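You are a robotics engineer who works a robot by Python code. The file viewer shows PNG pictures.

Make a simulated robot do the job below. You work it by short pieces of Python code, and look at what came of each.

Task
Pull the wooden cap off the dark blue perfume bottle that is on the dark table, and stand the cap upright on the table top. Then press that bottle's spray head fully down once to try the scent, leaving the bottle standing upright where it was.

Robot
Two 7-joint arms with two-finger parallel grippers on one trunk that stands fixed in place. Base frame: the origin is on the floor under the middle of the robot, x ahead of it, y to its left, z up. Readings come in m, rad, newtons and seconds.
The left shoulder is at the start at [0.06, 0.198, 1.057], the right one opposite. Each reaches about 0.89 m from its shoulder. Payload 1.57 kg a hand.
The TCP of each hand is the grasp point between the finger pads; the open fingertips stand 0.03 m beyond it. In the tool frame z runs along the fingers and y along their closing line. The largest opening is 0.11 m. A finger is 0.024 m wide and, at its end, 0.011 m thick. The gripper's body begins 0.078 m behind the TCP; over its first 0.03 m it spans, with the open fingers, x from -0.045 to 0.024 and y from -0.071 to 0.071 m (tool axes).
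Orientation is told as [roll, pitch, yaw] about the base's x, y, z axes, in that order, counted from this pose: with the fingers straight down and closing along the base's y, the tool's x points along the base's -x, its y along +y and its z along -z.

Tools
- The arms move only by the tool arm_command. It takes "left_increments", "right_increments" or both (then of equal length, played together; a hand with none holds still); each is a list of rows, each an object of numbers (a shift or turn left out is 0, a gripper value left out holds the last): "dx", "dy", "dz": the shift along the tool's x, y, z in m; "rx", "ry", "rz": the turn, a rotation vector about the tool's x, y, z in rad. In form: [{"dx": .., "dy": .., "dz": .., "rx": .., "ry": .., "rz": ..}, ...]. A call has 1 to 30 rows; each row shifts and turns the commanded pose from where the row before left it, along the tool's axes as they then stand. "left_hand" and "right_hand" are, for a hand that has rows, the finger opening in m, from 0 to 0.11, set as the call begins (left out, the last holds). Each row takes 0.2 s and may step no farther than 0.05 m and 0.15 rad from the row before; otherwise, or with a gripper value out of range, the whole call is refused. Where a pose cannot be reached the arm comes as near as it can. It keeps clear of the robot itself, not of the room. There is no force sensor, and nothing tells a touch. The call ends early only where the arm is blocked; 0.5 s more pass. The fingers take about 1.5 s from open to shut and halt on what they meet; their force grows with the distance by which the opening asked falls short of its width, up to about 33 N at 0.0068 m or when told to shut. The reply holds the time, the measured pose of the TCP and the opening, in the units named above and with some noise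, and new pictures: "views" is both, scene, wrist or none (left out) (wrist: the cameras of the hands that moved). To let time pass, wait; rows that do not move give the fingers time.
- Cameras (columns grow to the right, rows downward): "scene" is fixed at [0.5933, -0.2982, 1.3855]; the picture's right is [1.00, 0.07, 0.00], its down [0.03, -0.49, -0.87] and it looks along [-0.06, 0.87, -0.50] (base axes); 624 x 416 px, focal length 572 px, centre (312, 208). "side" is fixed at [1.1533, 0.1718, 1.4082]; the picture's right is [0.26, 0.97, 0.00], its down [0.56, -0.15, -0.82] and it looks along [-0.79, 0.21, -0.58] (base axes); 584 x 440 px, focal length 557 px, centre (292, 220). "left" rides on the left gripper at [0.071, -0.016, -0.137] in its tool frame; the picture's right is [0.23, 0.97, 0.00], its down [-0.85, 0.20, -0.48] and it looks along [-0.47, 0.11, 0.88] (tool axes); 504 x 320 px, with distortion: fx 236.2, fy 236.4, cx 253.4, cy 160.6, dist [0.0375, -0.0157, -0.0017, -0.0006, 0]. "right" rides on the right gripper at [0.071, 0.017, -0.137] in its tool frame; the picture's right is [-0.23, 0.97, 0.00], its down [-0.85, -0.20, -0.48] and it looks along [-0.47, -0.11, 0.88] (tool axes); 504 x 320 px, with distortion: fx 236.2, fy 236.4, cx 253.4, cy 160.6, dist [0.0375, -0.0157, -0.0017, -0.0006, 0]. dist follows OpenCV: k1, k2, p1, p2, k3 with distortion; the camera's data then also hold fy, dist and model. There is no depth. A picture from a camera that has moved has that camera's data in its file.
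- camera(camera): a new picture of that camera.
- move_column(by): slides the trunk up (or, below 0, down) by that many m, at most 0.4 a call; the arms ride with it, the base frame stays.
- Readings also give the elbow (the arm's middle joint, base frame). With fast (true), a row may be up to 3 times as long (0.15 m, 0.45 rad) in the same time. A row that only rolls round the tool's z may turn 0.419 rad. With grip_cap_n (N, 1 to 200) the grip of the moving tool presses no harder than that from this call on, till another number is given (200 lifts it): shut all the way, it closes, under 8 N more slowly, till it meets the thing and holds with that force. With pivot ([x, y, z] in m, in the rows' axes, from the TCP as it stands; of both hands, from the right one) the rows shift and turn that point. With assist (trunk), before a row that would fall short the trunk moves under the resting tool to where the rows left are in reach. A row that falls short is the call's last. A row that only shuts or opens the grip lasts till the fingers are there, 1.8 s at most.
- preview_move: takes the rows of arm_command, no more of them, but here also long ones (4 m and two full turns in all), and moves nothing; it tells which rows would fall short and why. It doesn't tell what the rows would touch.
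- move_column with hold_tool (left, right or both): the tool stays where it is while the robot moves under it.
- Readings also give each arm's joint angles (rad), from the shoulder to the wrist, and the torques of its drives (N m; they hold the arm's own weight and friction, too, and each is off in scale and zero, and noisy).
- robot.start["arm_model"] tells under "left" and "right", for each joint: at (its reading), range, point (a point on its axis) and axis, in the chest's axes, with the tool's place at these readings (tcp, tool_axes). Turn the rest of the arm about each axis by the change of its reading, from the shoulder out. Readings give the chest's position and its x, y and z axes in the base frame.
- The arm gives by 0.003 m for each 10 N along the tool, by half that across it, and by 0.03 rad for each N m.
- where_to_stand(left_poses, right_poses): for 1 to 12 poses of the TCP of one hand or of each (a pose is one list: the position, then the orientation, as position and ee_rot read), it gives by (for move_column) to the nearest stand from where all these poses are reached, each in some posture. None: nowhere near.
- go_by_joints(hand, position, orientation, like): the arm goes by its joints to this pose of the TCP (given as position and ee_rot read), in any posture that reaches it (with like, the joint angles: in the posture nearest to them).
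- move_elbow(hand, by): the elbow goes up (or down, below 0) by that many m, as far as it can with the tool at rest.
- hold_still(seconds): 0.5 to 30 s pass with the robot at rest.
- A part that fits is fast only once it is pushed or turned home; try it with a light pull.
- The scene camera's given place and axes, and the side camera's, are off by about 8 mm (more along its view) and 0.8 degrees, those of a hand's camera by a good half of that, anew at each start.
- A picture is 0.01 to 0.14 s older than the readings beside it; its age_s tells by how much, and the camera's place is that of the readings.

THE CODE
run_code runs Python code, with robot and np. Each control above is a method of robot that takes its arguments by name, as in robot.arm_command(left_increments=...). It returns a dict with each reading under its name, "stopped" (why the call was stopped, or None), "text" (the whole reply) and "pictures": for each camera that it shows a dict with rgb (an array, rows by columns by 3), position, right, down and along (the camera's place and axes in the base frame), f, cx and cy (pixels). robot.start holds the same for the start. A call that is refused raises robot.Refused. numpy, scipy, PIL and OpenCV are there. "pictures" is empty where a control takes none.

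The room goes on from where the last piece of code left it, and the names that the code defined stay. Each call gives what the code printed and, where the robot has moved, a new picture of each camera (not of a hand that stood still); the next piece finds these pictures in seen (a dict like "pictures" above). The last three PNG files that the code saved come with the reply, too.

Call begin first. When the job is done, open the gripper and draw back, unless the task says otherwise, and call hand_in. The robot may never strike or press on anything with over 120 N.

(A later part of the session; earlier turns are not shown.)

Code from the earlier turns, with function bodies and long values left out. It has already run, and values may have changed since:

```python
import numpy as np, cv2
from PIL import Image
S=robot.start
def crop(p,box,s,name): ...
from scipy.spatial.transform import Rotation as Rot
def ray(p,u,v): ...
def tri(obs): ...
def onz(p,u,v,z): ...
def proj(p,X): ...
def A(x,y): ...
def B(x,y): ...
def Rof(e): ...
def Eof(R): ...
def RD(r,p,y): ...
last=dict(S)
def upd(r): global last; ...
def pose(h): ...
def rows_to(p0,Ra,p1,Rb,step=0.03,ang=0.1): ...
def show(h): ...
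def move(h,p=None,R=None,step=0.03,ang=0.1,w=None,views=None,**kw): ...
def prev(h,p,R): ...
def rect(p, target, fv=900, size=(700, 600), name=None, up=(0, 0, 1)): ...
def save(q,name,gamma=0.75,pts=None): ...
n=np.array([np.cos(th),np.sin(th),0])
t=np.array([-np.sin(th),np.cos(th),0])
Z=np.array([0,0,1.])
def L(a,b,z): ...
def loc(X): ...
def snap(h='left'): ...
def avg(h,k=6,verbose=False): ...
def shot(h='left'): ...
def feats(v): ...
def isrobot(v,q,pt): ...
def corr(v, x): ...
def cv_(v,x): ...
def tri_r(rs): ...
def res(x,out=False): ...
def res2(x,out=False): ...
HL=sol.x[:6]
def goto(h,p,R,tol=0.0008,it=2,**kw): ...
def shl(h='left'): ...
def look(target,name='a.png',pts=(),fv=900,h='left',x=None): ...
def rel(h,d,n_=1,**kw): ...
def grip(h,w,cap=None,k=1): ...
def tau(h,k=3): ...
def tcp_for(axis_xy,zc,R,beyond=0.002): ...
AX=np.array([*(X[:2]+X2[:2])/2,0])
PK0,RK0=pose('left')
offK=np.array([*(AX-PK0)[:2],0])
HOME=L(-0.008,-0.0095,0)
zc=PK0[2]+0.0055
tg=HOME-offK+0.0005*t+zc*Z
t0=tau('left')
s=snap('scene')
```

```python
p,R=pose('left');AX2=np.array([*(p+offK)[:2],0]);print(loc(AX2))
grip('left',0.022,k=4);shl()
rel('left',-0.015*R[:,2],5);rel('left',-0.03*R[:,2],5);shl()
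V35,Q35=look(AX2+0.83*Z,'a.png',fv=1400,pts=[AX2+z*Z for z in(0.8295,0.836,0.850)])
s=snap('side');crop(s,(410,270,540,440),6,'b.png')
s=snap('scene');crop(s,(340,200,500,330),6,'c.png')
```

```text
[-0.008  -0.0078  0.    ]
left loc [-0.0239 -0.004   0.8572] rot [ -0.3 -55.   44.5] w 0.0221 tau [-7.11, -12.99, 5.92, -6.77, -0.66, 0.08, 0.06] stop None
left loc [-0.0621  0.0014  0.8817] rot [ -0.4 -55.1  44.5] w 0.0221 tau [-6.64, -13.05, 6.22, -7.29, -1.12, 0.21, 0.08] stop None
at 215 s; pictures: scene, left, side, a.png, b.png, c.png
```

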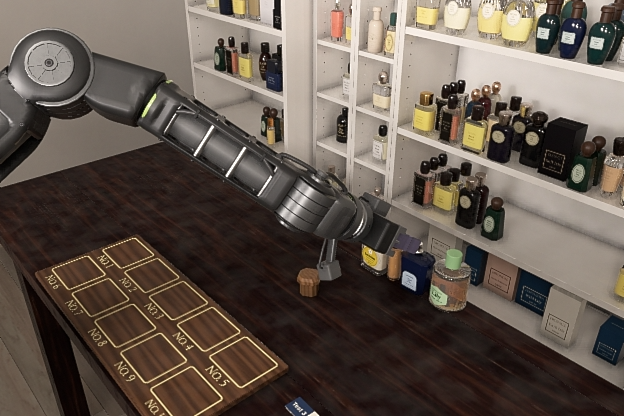

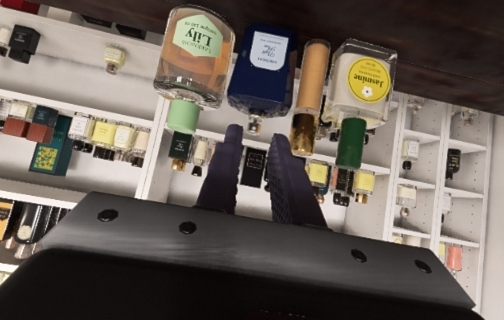

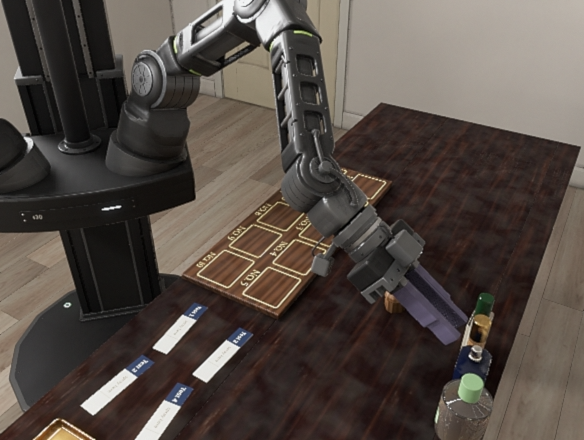

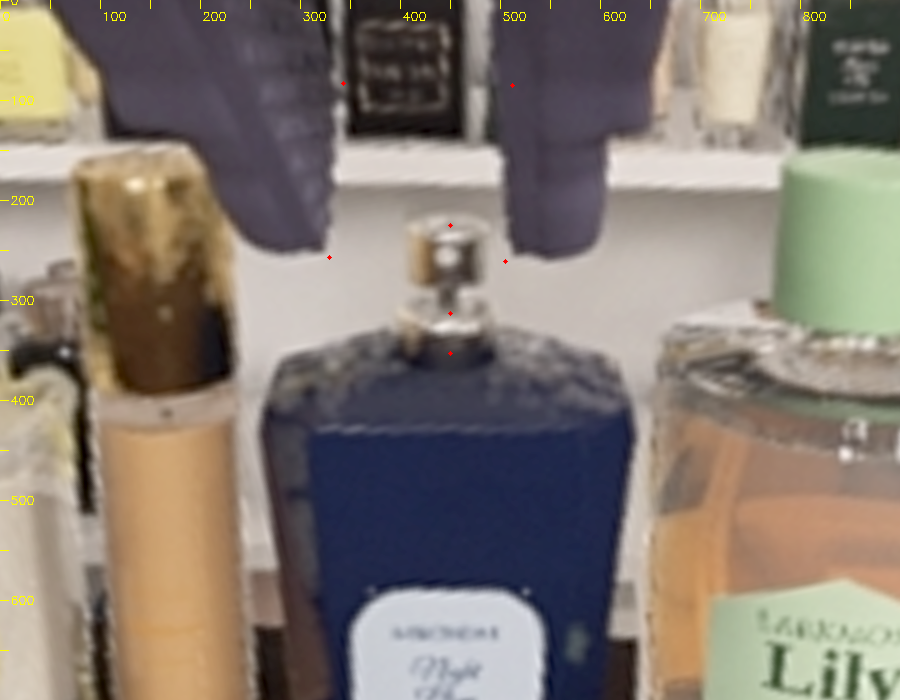

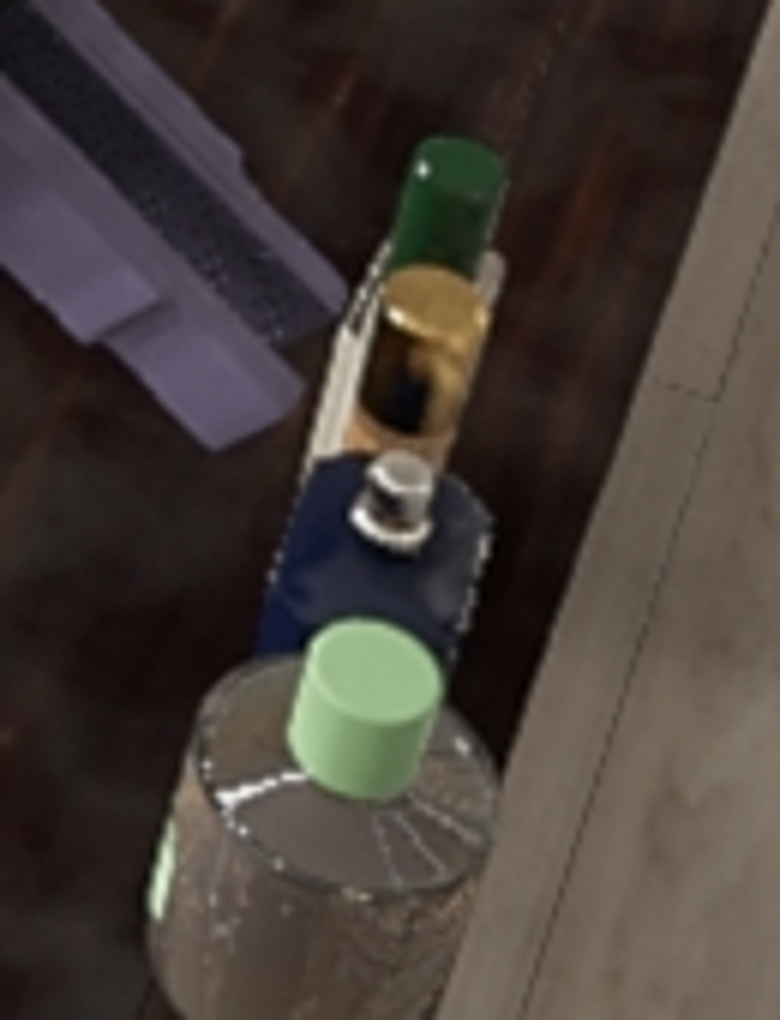

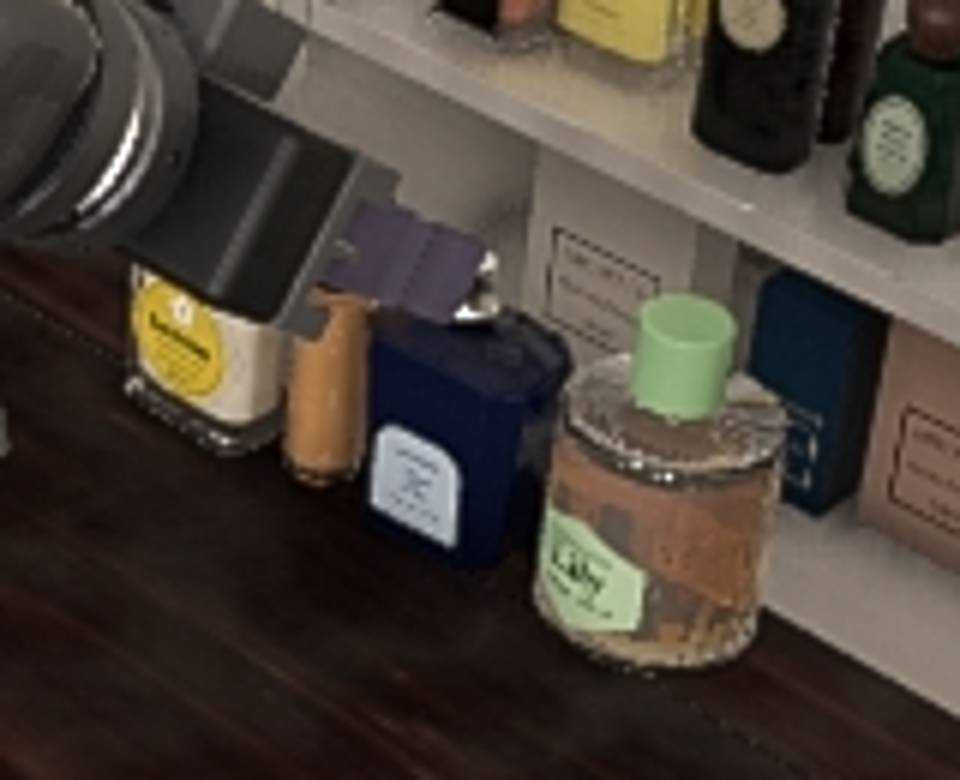

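```python
AM=S['arm_model']['left']
def fk(q):
    Rr=np.eye(3);tr=np.zeros(3);pts=[];axs=[]
    for i in range(7):
        p=np.array(AM['point'][i]);a=np.array(AM['axis'][i]);a/=np.linalg.norm(a)
        pts.append(Rr@p+tr);axs.append(Rr@a)
        Ri=Rot.from_rotvec(a*(q[i]-AM['at'][i])).as_matrix()
        tr=tr+Rr@(p-Ri@p);Rr=Rr@Ri
    Rt=Rr@np.array(AM['tool_axes']).T;tcp=Rr@np.array(AM['tcp'])+tr
    return tcp,Rt,np.array(pts),np.array(axs)
def jac(q,pt=(0.011,0,0.029)):
    tcp,Rt,pts,axs=fk(q);X=tcp+Rt@np.array(pt)
    return np.cross(axs,X-pts).T,X
def force(dt,q):
    J,X=jac(q);w=np.array([1,1,1,1,2.5,2.5,2.5])
    F=np.linalg.lstsq(J.T*w[:,None],-np.array(dt)*w,rcond=None)[0]
    return np.array([F@n,F@t,F[2]])
q=last['left_joint angles'];print(fk(q)[0]+last['chest position'],last['left_position'])
print(force([0.76,1.67,-0.82,1.52,0.68,-0.14,0.07],q),force([0.32,0.63,-0.41,0.62,0.21,-0.01,0.04],q))
print(jac(q)[0].T.round(3))
grip('left',0.0,200,k=6);shl()
RP=RD(0,-42,46)
PP=tcp_for(AX2,0.850,RP,0.0005)
p,R=pose('left');move('left',p+0.015*Z,R)
goto('left',PP+0.015*Z,RP,step=0.01);goto('left',PP+0.006*Z,RP,step=0.005);shl();show('left')
V36,Q36=look(AX2+0.84*Z,'a.png',fv=1400,pts=[AX2+z*Z for z in(0.8295,0.836,0.850)])
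s=snap('side');crop(s,(440,310,520,400),11,'b.png')
s=snap('scene');crop(s,(380,210,460,300),11,'c.png')
```

```text
[0.688  0.4949 0.8838] [0.6878, 0.4954, 0.8817]
[ 1.5337 -0.8434  2.5621] [ 0.5    -0.3999  0.9771]
[[-0.338  0.601 -0.219]
 [-0.022 -0.26  -0.672]
 [ 0.279 -0.482  0.215]
 [-0.184 -0.322 -0.399]
 [-0.098 -0.056 -0.144]
 [-0.163  0.214  0.042]
 [ 0.008 -0.008  0.   ]]
left loc [-0.0618  0.0008  0.8823] rot [ -0.3 -54.9  44.5] w 0.0 tau [-7.06, -12.81, 6.4, -7.39, -1.02, 0.25, 0.05] stop None
left loc [-0.0188 -0.0069  0.886 ] rot [  0.2 -42.1  46. ] w 0.0 tau [-7.83, -14.46, 6.4, -7.53, -0.82, -0.49, 0.04] stop None
left t 222.7 pos [0.7203 0.5248 0.886 ] rot [  0.2 -42.1  46. ] w 0.0 stopped None
   q [0.571, 0.822, 0.499, 1.08, -1.41, 0.852, 1.121] tau [-7.83, -14.46, 6.4, -7.53, -0.82, -0.49, 0.04] elbow [0.2778, 0.3741, 1.1354] chest z 0.9979
at 223 s; pictures: scene, left, side, a.png, b.png, c.png
```

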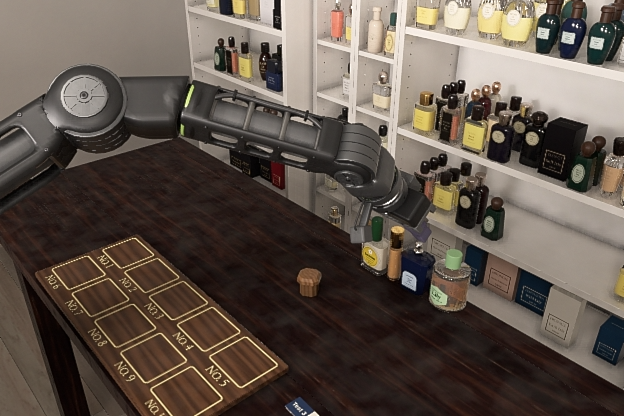

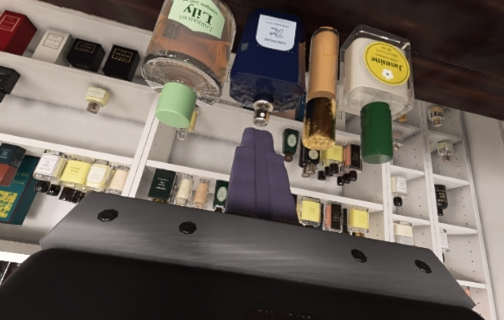

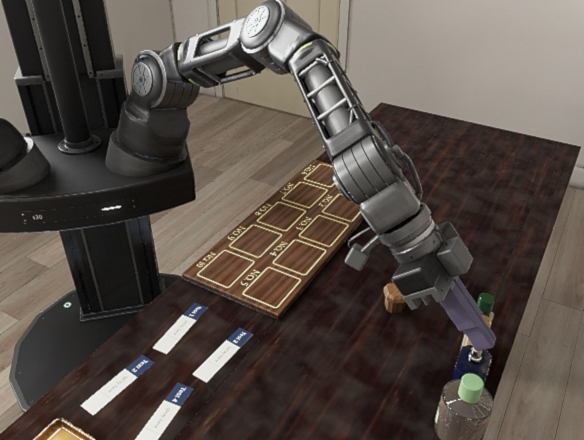

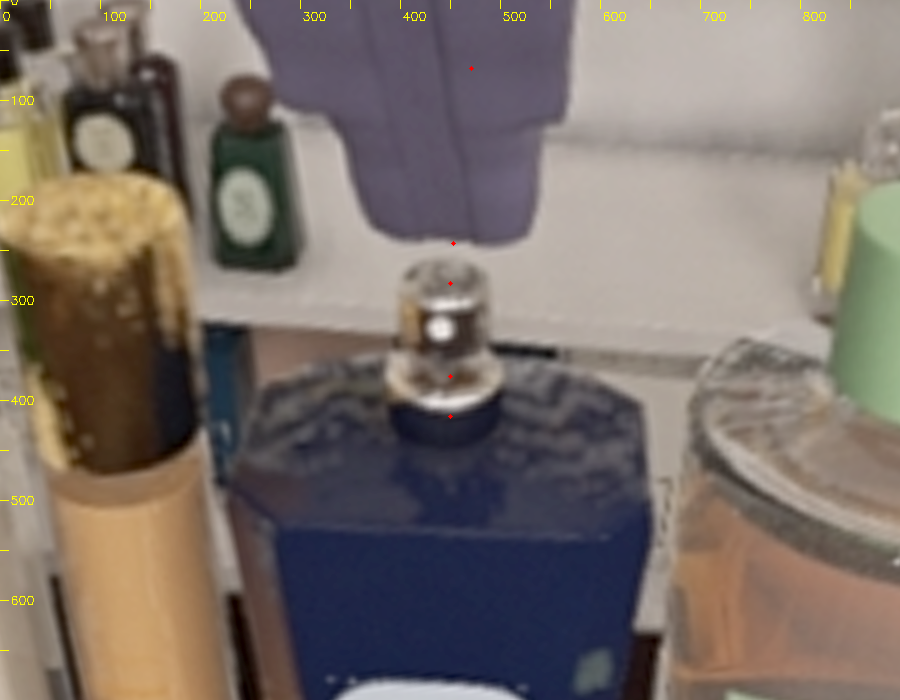

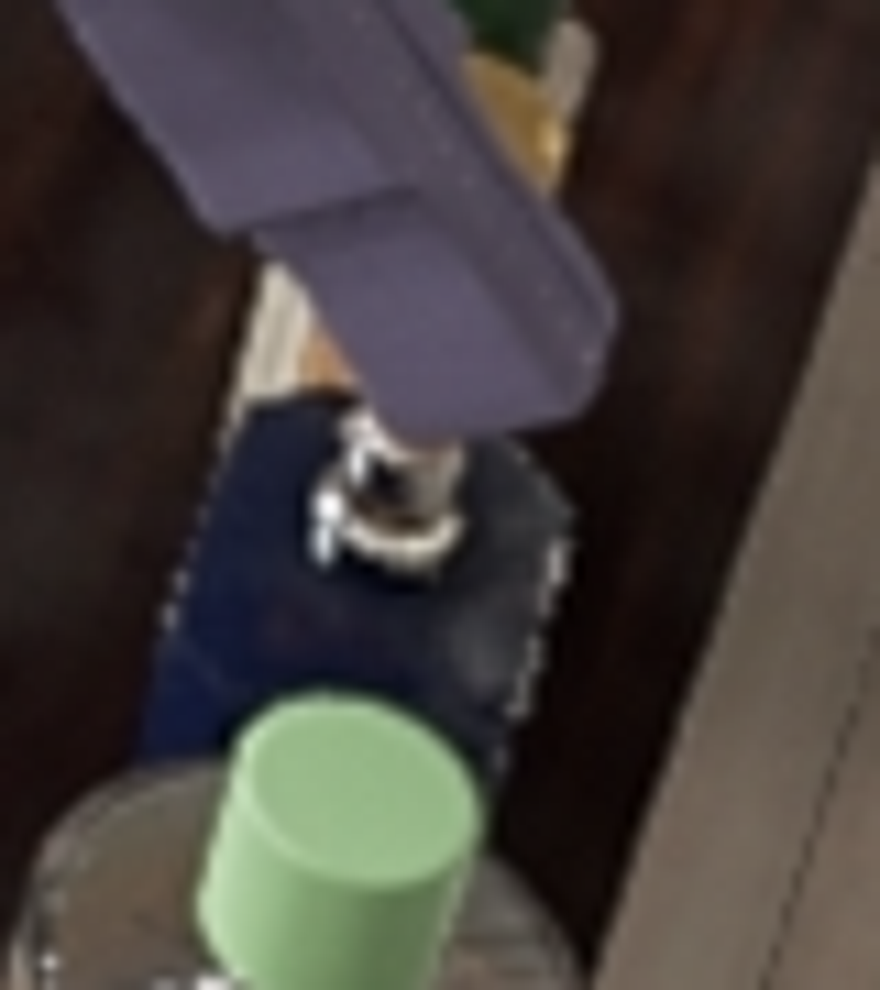

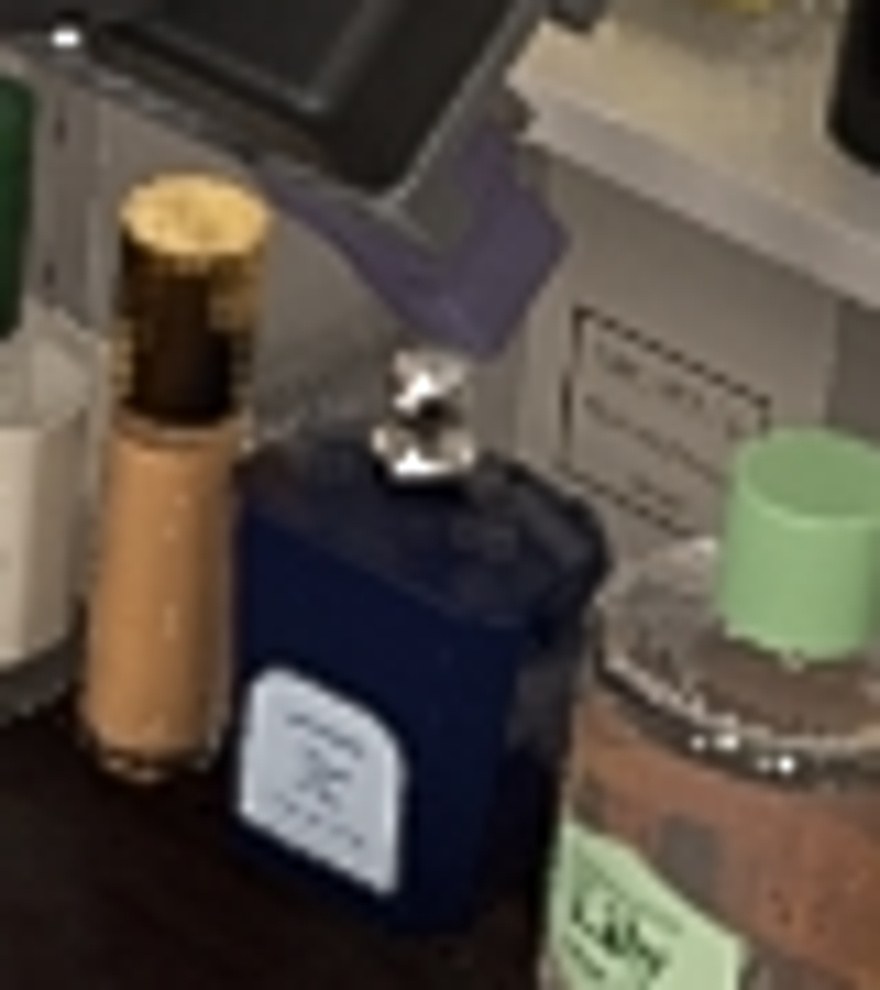

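```python
def stack(cam,k=4):
    ims=[]
    for i in range(k):
        upd(robot.hold_still(seconds=0.5));s=snap(cam);ims.append(s['rgb'].astype(float))
    s=dict(s);s['rgb']=np.mean(ims,0).astype(np.uint8);return s
def overlay(s,box,sc_,name,ref_uv,refX):
    p,R=pose('left');d=np.array(ref_uv)-proj(s,refX)
    im=np.array(Image.fromarray(s['rgb']).crop(box).resize(((box[2]-box[0])*sc_,(box[3]-box[1])*sc_),Image.BICUBIC))
    im=(255*(im/255.)**0.7).astype(np.uint8).copy()
    f=lambda X:tuple(((proj(s,X)+d-box[:2])*sc_).round().astype(int).tolist())
    c=lambda a,b,z:p+R@np.array([a,b,z])
    for b in(-0.0105,0.0105):
        cv2.polylines(im,[np.array([f(c(0.012,b,0.012)),f(c(0.012,b,0.03)),f(c(-0.012,b,0.03)),f(c(-0.012,b,0.012))])],False,(255,255,0),1)
    for a in(-0.012,0.012):cv2.line(im,f(c(a,-0.0105,0.03)),f(c(a,0.0105,0.03)),(255,255,0),1)
    for z,r in((0.850,0.006),(0.836,0.0075)):
        cv2.polylines(im,[np.array([f(AX2+z*Z+r*np.array([np.cos(a),np.sin(a),0])) for a in np.linspace(0,6.283,30)])],True,(255,0,0),1)
    Image.fromarray(im).save(name)
overlay(stack('side'),(450,315,510,370),15,'b.png',(476.7,348.7),AX2+0.85*Z)
overlay(stack('scene'),(395,215,445,265),16,'c.png',(380+432/11,210+367/11),AX2+0.85*Z)
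shl()
```

```text
left loc [-0.0188 -0.0069  0.886 ] rot [  0.2 -42.1  46. ] w 0.0 tau [-7.92, -14.41, 6.35, -7.41, -0.84, -0.52, 0.04] stop None
at 227 s; pictures: scene, side, b.png, c.png
```

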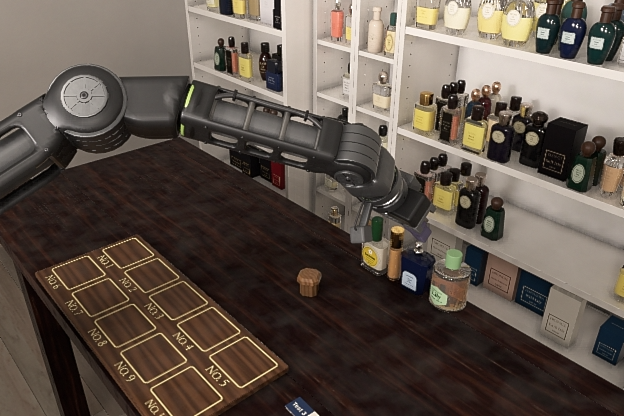

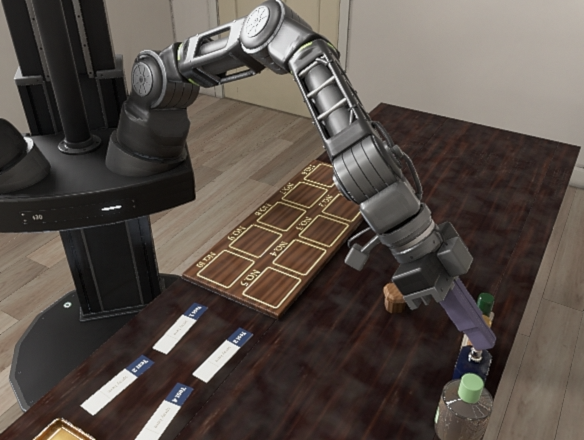

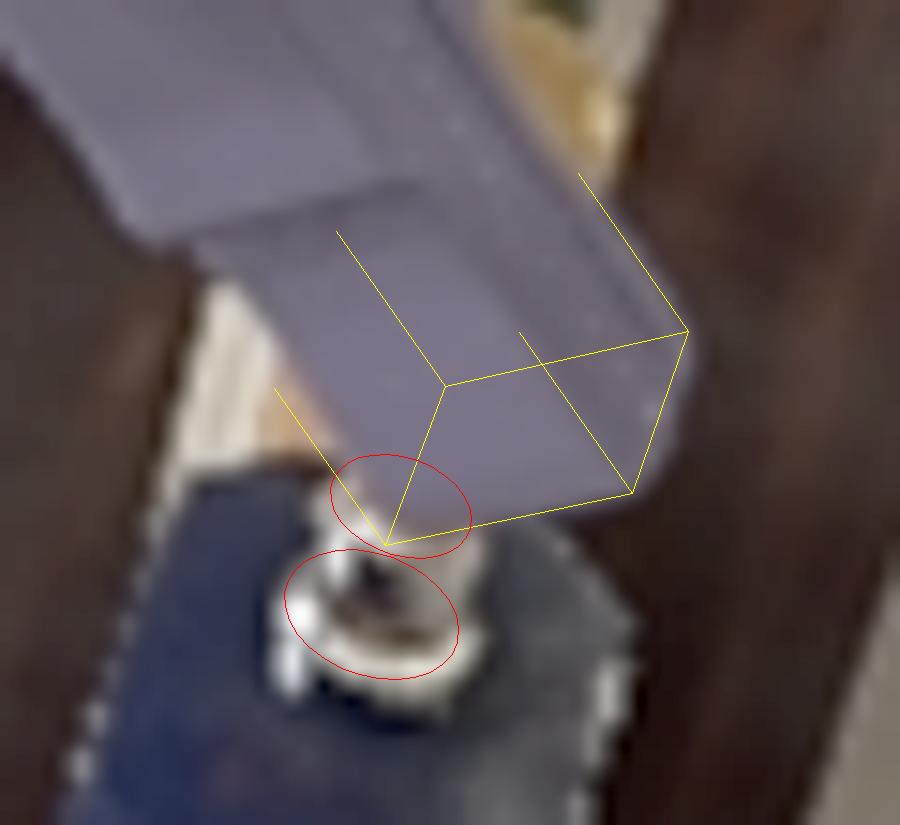

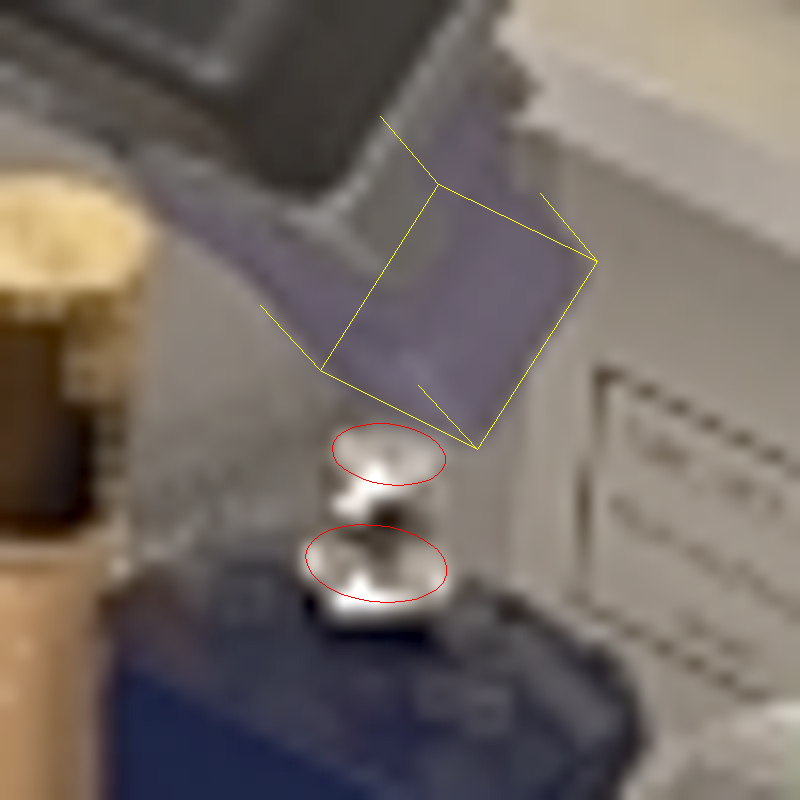

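```python
fP=RP[:,2]*[1,1,0];fP/=np.linalg.norm(fP)
rel('left',-0.0013*fP-0.002*Z,2)
rel('left',-0.001*Z,1)
T0=tau('left');Qj=last['left_joint angles']
def tip():
    return loc(jac(last['left_joint angles'])[1]+last['chest position'])
def tipm():
    p,R=pose('left');return loc(p+R@np.array([0.012,0,0.03]))
print(tip(),tipm())
log=[];cmd=0
def stepdown(d=0.001,h=(0,0)):
    global cmd
    cmd+=d
    rel('left',-d*Z+h[0]*n+h[1]*t,1);t1=tau('left',1);F=force(t1-T0,last['left_joint angles'])
    print(round(cmd*1000,1),'fk',tip(),'meas',tipm(),'F',F.round(1));log.append((cmd,tip(),tipm(),F));return F
for i in range(9):
    F=stepdown()
    if F[2]>4.5 or np.hypot(F[0],F[1])>2.5:break
V37,Q37=look(AX2+0.83*Z,'a.png',fv=1400,pts=[AX2+z*Z for z in(0.8295,0.836,0.850)])
s=snap('side');crop(s,(440,310,520,400),11,'b.png')
s=snap('scene');crop(s,(380,210,460,300),11,'c.png')
```

```text
[-0.0109 -0.0085  0.8556] [-0.0098 -0.0079  0.8527]
1.0 fk [-0.0105 -0.0082  0.8556] meas [-0.01   -0.0081  0.8522] F [ 0.3 -0.2 -0.1]
2.0 fk [-0.0107 -0.0079  0.8546] meas [-0.0099 -0.0078  0.8514] F [ 1.3 -0.4  2. ]
3.0 fk [-0.0107 -0.0076  0.8544] meas [-0.0099 -0.0077  0.8514] F [ 0.5 -1.   2.7]
4.0 fk [-0.0114 -0.0089  0.8534] meas [-0.0098 -0.0078  0.8513] F [ 0.5 -1.1  4.1]
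5.0 fk [-0.0111 -0.0085  0.8545] meas [-0.01   -0.0077  0.8512] F [ 2.1 -0.7  5. ]
at 235 s; pictures: scene, left, side, a.png, b.png, c.png
```

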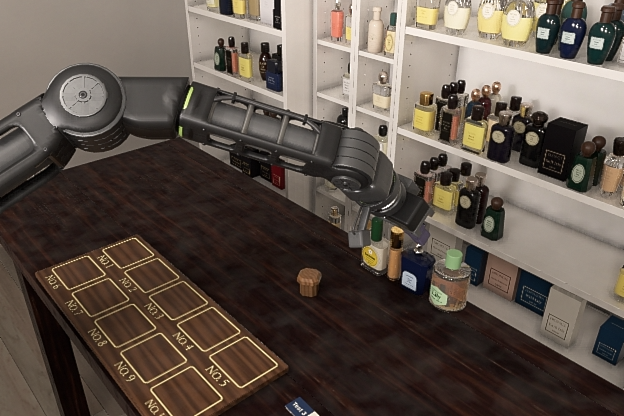

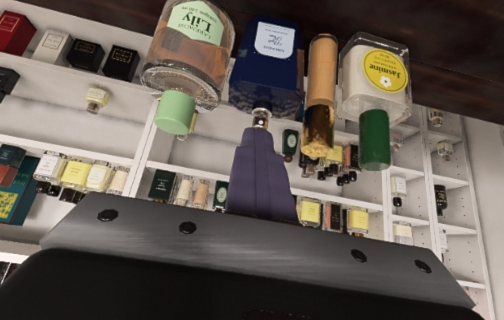

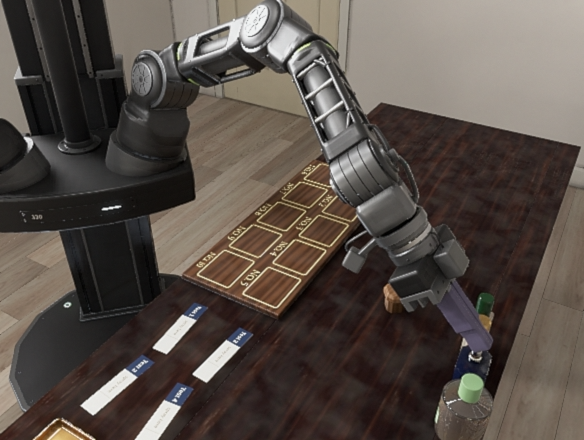

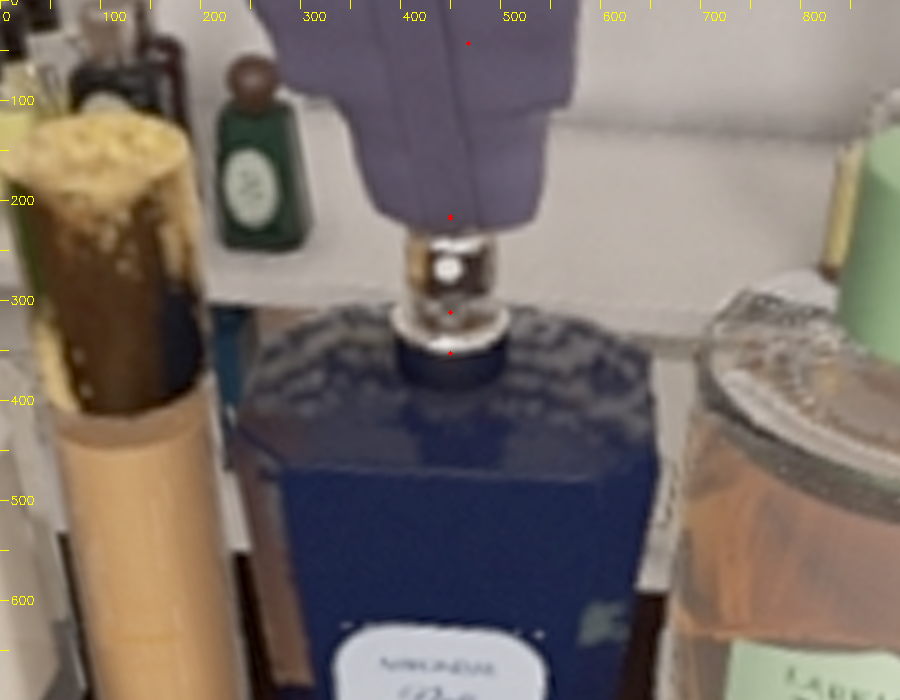

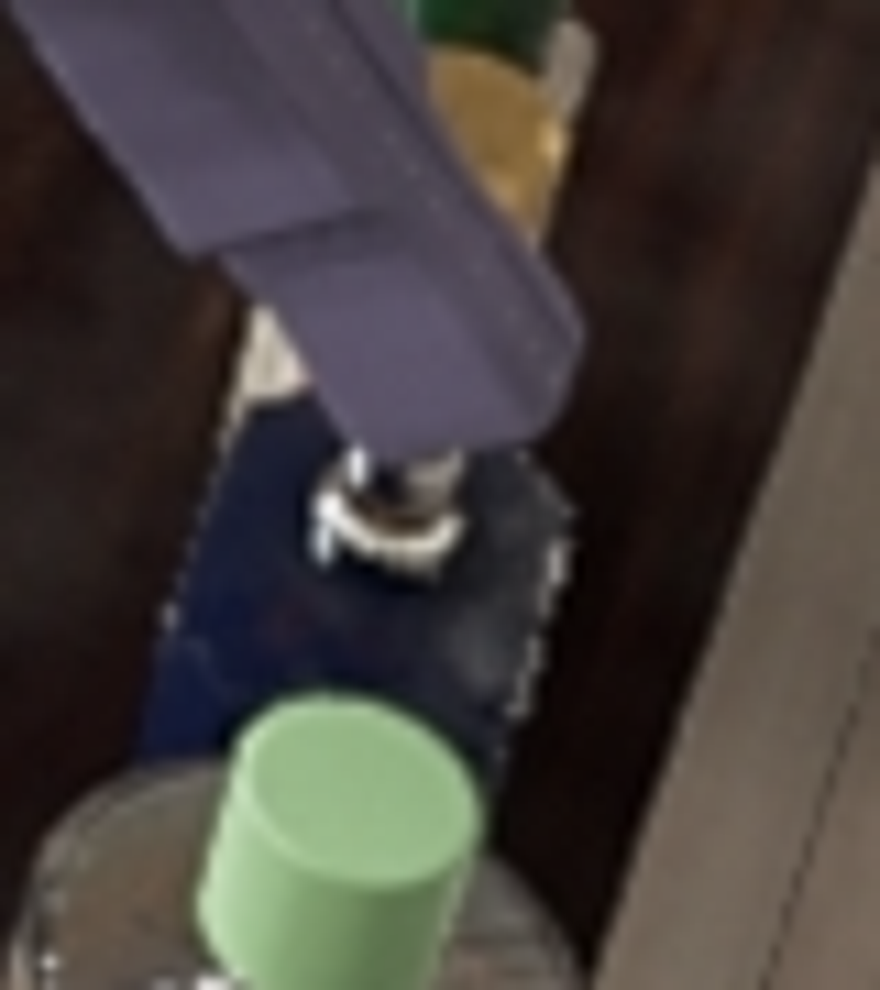

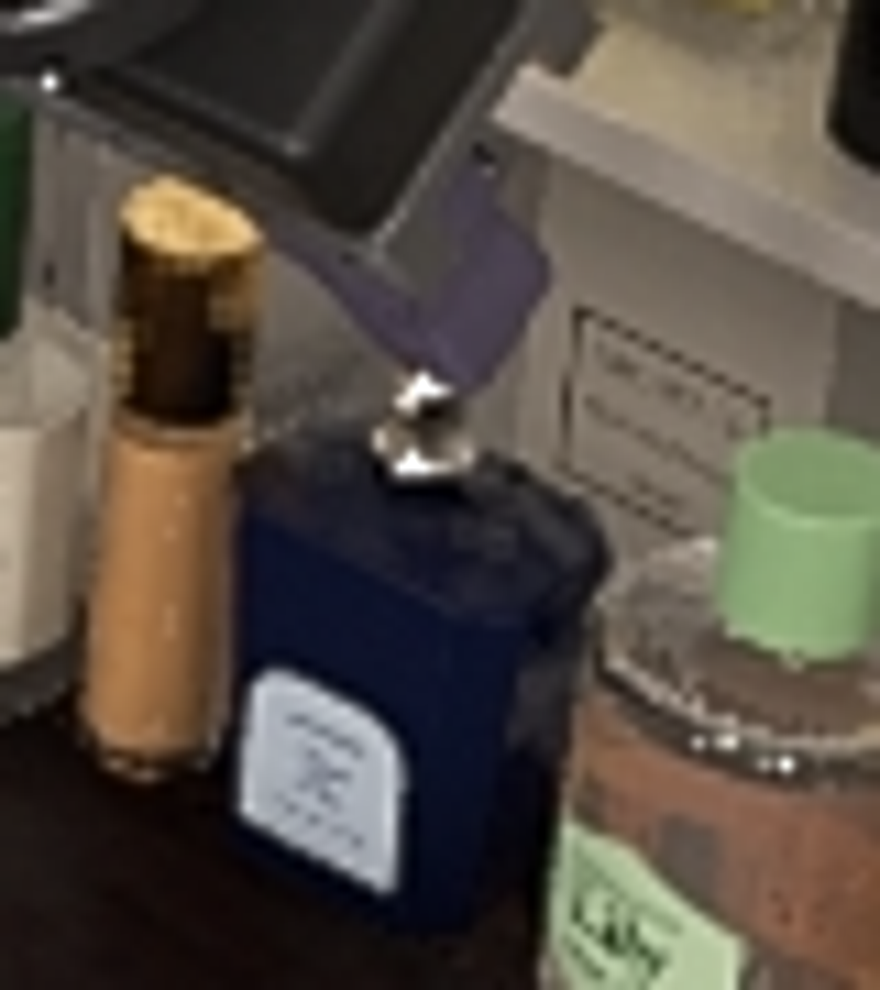

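```python
ref=tipm()
for i in range(9):
    F=stepdown()
    d=tipm()-ref
    if F[2]>13 or np.hypot(d[0],d[1])>0.002:break
V38,Q38=look(AX2+0.83*Z,'a.png',fv=1400,pts=[AX2+z*Z for z in(0.8295,0.836,0.850)])
s=snap('side');crop(s,(440,310,520,400),11,'b.png')
s=snap('scene');crop(s,(380,210,460,300),11,'c.png')
```

```text
6.0 fk [-0.0111 -0.008   0.8527] meas [-0.0099 -0.0077  0.851 ] F [ 1.3 -1.4  6.1]
7.0 fk [-0.011  -0.0076  0.852 ] meas [-0.0103 -0.0076  0.8499] F [ 1.5 -1.8  7.1]
8.0 fk [-0.0106 -0.0067  0.8536] meas [-0.0103 -0.0076  0.8496] F [ 1.7 -1.9  8.3]
9.0 fk [-0.0108 -0.0074  0.8543] meas [-0.0104 -0.0076  0.8495] F [ 3.6 -3.5  8.2]
10.0 fk [-0.0113 -0.0074  0.8533] meas [-0.0101 -0.0075  0.849 ] F [ 4.1 -3.9  9.1]
11.0 fk [-0.011  -0.008   0.8541] meas [-0.0099 -0.0076  0.8487] F [ 2.4 -2.3 10.4]
12.0 fk [-0.0104 -0.0072  0.8531] meas [-0.0099 -0.0076  0.8487] F [ 2.2 -2.1 10.7]
13.0 fk [-0.0106 -0.0065  0.8527] meas [-0.01   -0.0089  0.8506] F [ 4.4 -3.6 11.5]
14.0 fk [-0.011  -0.0077  0.8518] meas [-0.0099 -0.009   0.8503] F [ 3.2 -2.4 12.7]
at 243 s; pictures: scene, side, a.png, b.png, c.png
```

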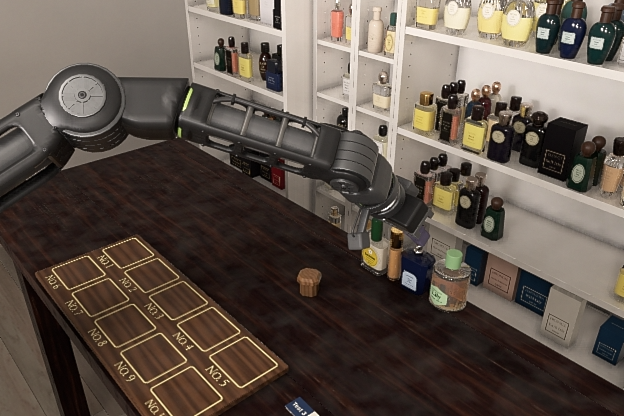

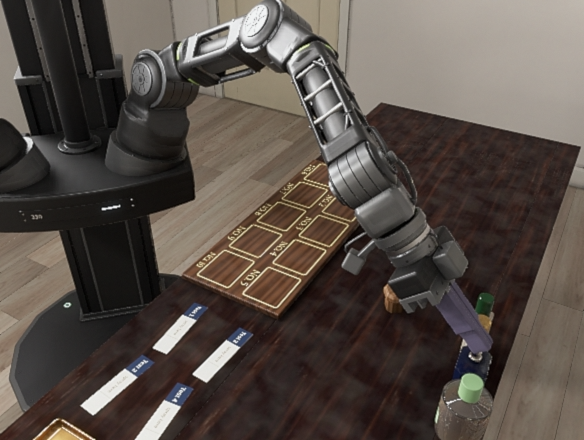

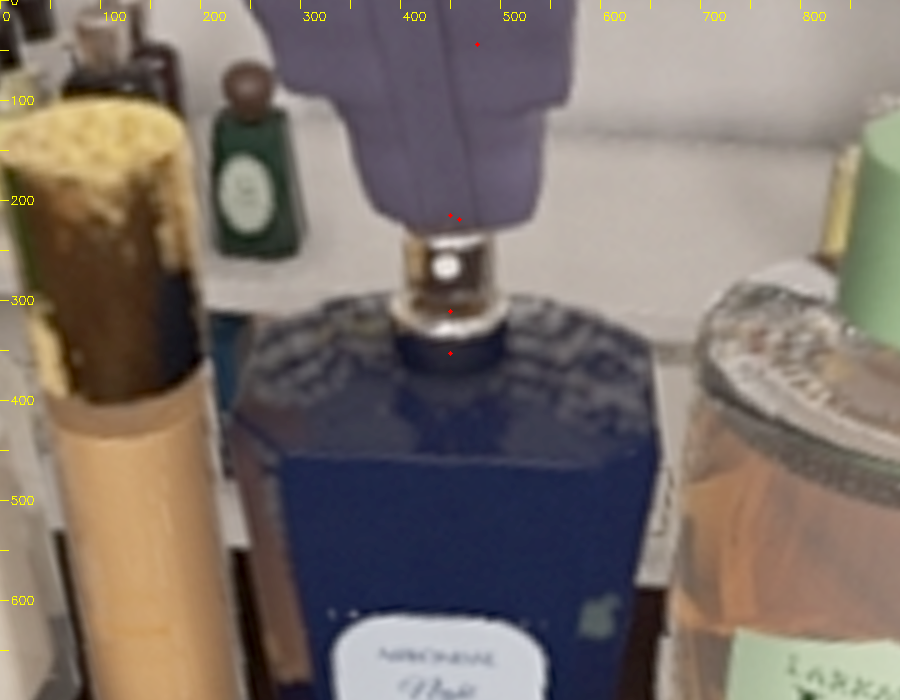

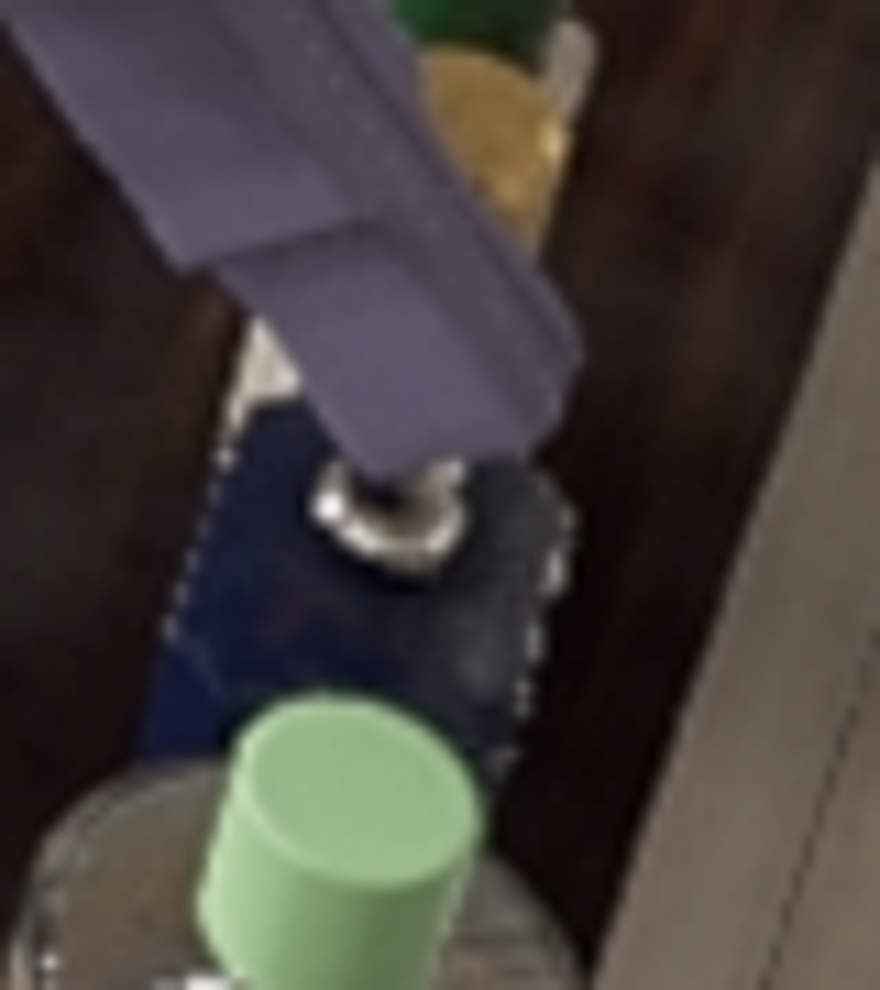

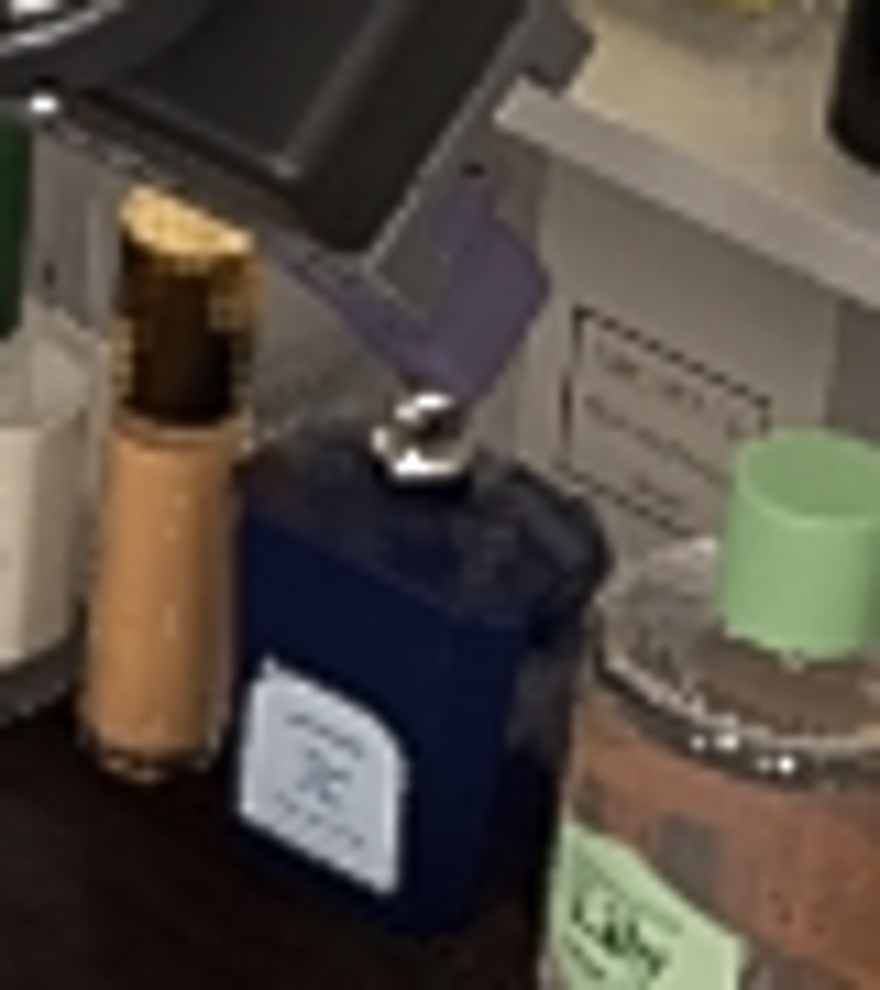

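```python
def toolview(v):
    # fixed-in-tool virtual view of the finger tip (same pixel mapping for each picture)
    w=dict(V37);w['rgb']=v['rgb']
    return rect(cv_(w,HL),AX2+0.83*Z,1400,(900,700))['rgb']
def g(im):return cv2.cvtColor(im,cv2.COLOR_RGB2GRAY).astype(np.float32)
REF=toolview(V37)
def shift(im,ref,box,m=60):
    x0,y0,x1,y1=box
    r=cv2.matchTemplate(g(im)[max(0,y0-m):y1+m,x0-20:x1+20],g(ref)[y0:y1,x0:x1],cv2.TM_CCOEFF_NORMED)
    iy,ix=np.unravel_index(r.argmax(),r.shape);return int(ix-20),int(iy-m),round(float(r.max()),2)
def travel(v):
    im=toolview(v)
    a=shift(im,REF,(425,250,475,285),15);b=shift(im,REF,(385,340,515,400));c=shift(im,REF,(320,605,560,680))
    return a,b,c
sref=s
print(travel(V37),travel(V38))
strip=[REF[180:420,370:530],toolview(V38)[180:420,370:530]]
for i in range(7):
    F=stepdown(0.0015,(0.00008,-0.00008))
    v=snap('left');print('    ',travel(v));strip.append(toolview(v)[180:420,370:530])
    d=tipm()-ref
    if F[2]>24 or np.hypot(d[0],d[1])>0.003:break
Image.fromarray(np.hstack(strip)).save('a.png')
s=snap('side');crop(s,(440,310,520,400),11,'b.png')
s=snap('scene');crop(s,(380,210,460,300),11,'c.png')
```

```text
((0, 0, 1.0), (0, 0, 1.0), (0, 0, 1.0)) ((0, -2, 0.98), (0, -13, 0.99), (-2, -10, 1.0))
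15.5 fk [-0.0106 -0.007   0.8526] meas [-0.0117 -0.0073  0.8478] F [ 6.8 -3.1 13.2]
     ((0, -2, 0.97), (0, -15, 0.99), (-2, -11, 1.0))
17.0 fk [-0.0111 -0.0074  0.8518] meas [-0.0117 -0.0073  0.8474] F [ 7.7 -3.  14.6]
     ((0, -2, 0.97), (0, -18, 0.99), (-2, -13, 1.0))
18.5 fk [-0.0116 -0.0072  0.85  ] meas [-0.0105 -0.0078  0.8479] F [ 6.5 -1.7 16.6]
     ((0, -2, 0.97), (0, -20, 0.98), (-2, -15, 1.0))
20.0 fk [-0.0113 -0.0072  0.8501] meas [-0.0105 -0.0078  0.8475] F [ 6.6 -1.5 17.8]
     ((0, -3, 0.97), (0, -23, 0.99), (-2, -17, 1.0))
21.5 fk [-0.0122 -0.0081  0.8483] meas [-0.0105 -0.0081  0.8474] F [ 7.1 -1.7 19. ]
     ((-1, -3, 0.97), (0, -25, 0.98), (-3, -19, 0.99))
23.0 fk [-0.0123 -0.0083  0.8476] meas [-0.0105 -0.0082  0.847 ] F [ 5.9 -2.7 20.6]
     ((0, -3, 0.97), (0, -28, 0.98), (-3, -21, 1.0))
24.5 fk [-0.0124 -0.0086  0.8471] meas [-0.0105 -0.0082  0.8469] F [ 6.5 -3.2 23. ]
     ((-1, -3, 0.98), (0, -28, 0.97), (-3, -21, 1.0))
at 250 s; pictures: scene, side, a.png, b.png, c.png
```

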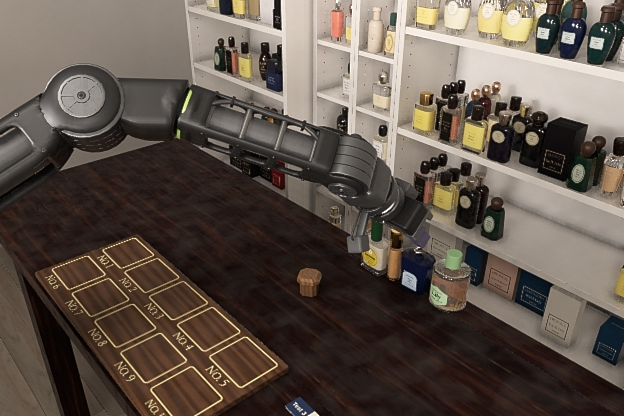

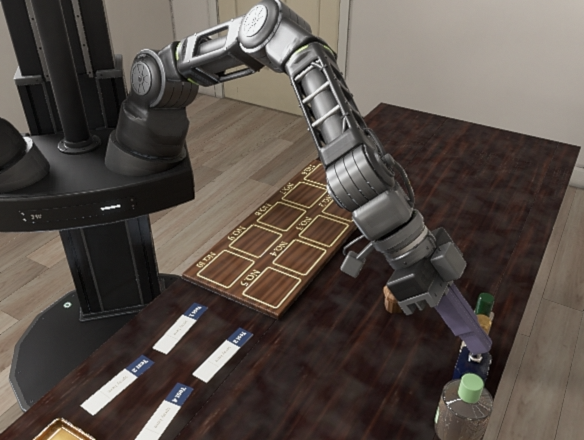

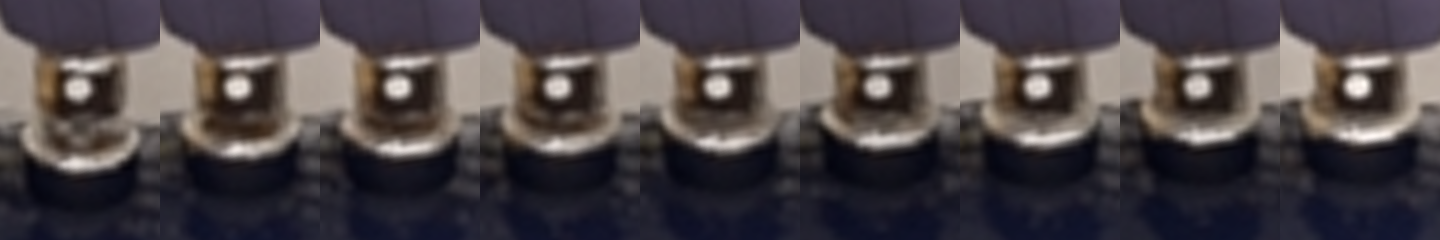

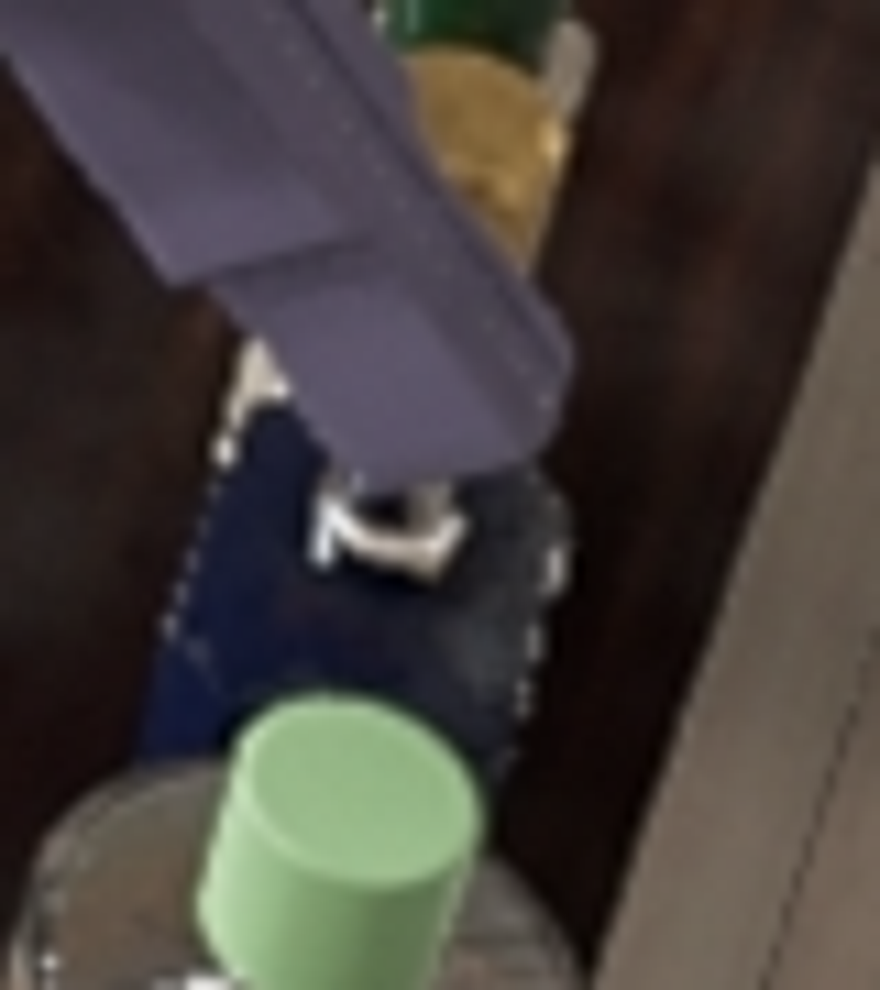

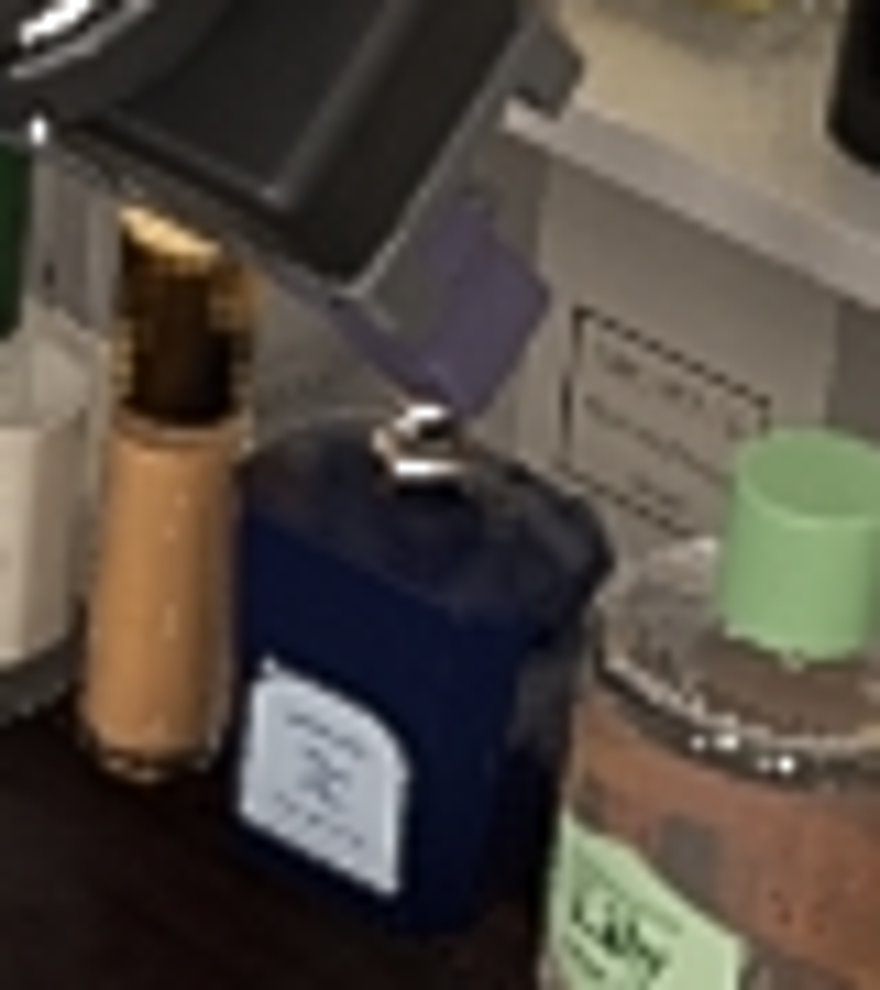

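```python
strip=strip[:1]+strip[-2:]
for i in range(3):
    F=stepdown(0.0015,(0.0002,-0.00008))
    v=snap('left');print('    ',travel(v));strip.append(toolview(v)[180:420,370:530])
    d=tipm()-ref
    if F[2]>32 or np.hypot(d[0],d[1])>0.0035:break
Image.fromarray(np.hstack(strip)).save('a.png')
s=snap('side');crop(s,(440,310,520,400),11,'b.png')
s=snap('scene');crop(s,(380,210,460,300),11,'c.png')
```

```text
26.0 fk [-0.012  -0.0088  0.8481] meas [-0.0105 -0.0097  0.8452] F [ 8.1 -2.8 23.8]
     ((0, -3, 0.98), (0, -28, 0.97), (-3, -20, 1.0))
27.5 fk [-0.0114 -0.0088  0.8476] meas [-0.0105 -0.0097  0.8452] F [ 8.4 -2.9 24.9]
     ((0, -3, 0.98), (0, -28, 0.97), (-3, -20, 1.0))
29.0 fk [-0.0113 -0.0088  0.8471] meas [-0.0104 -0.0098  0.8452] F [ 6.9 -1.4 26.2]
     ((0, -3, 0.98), (0, -29, 0.97), (-3, -20, 1.0))
at 252 s; pictures: scene, side, a.png, b.png, c.png
```

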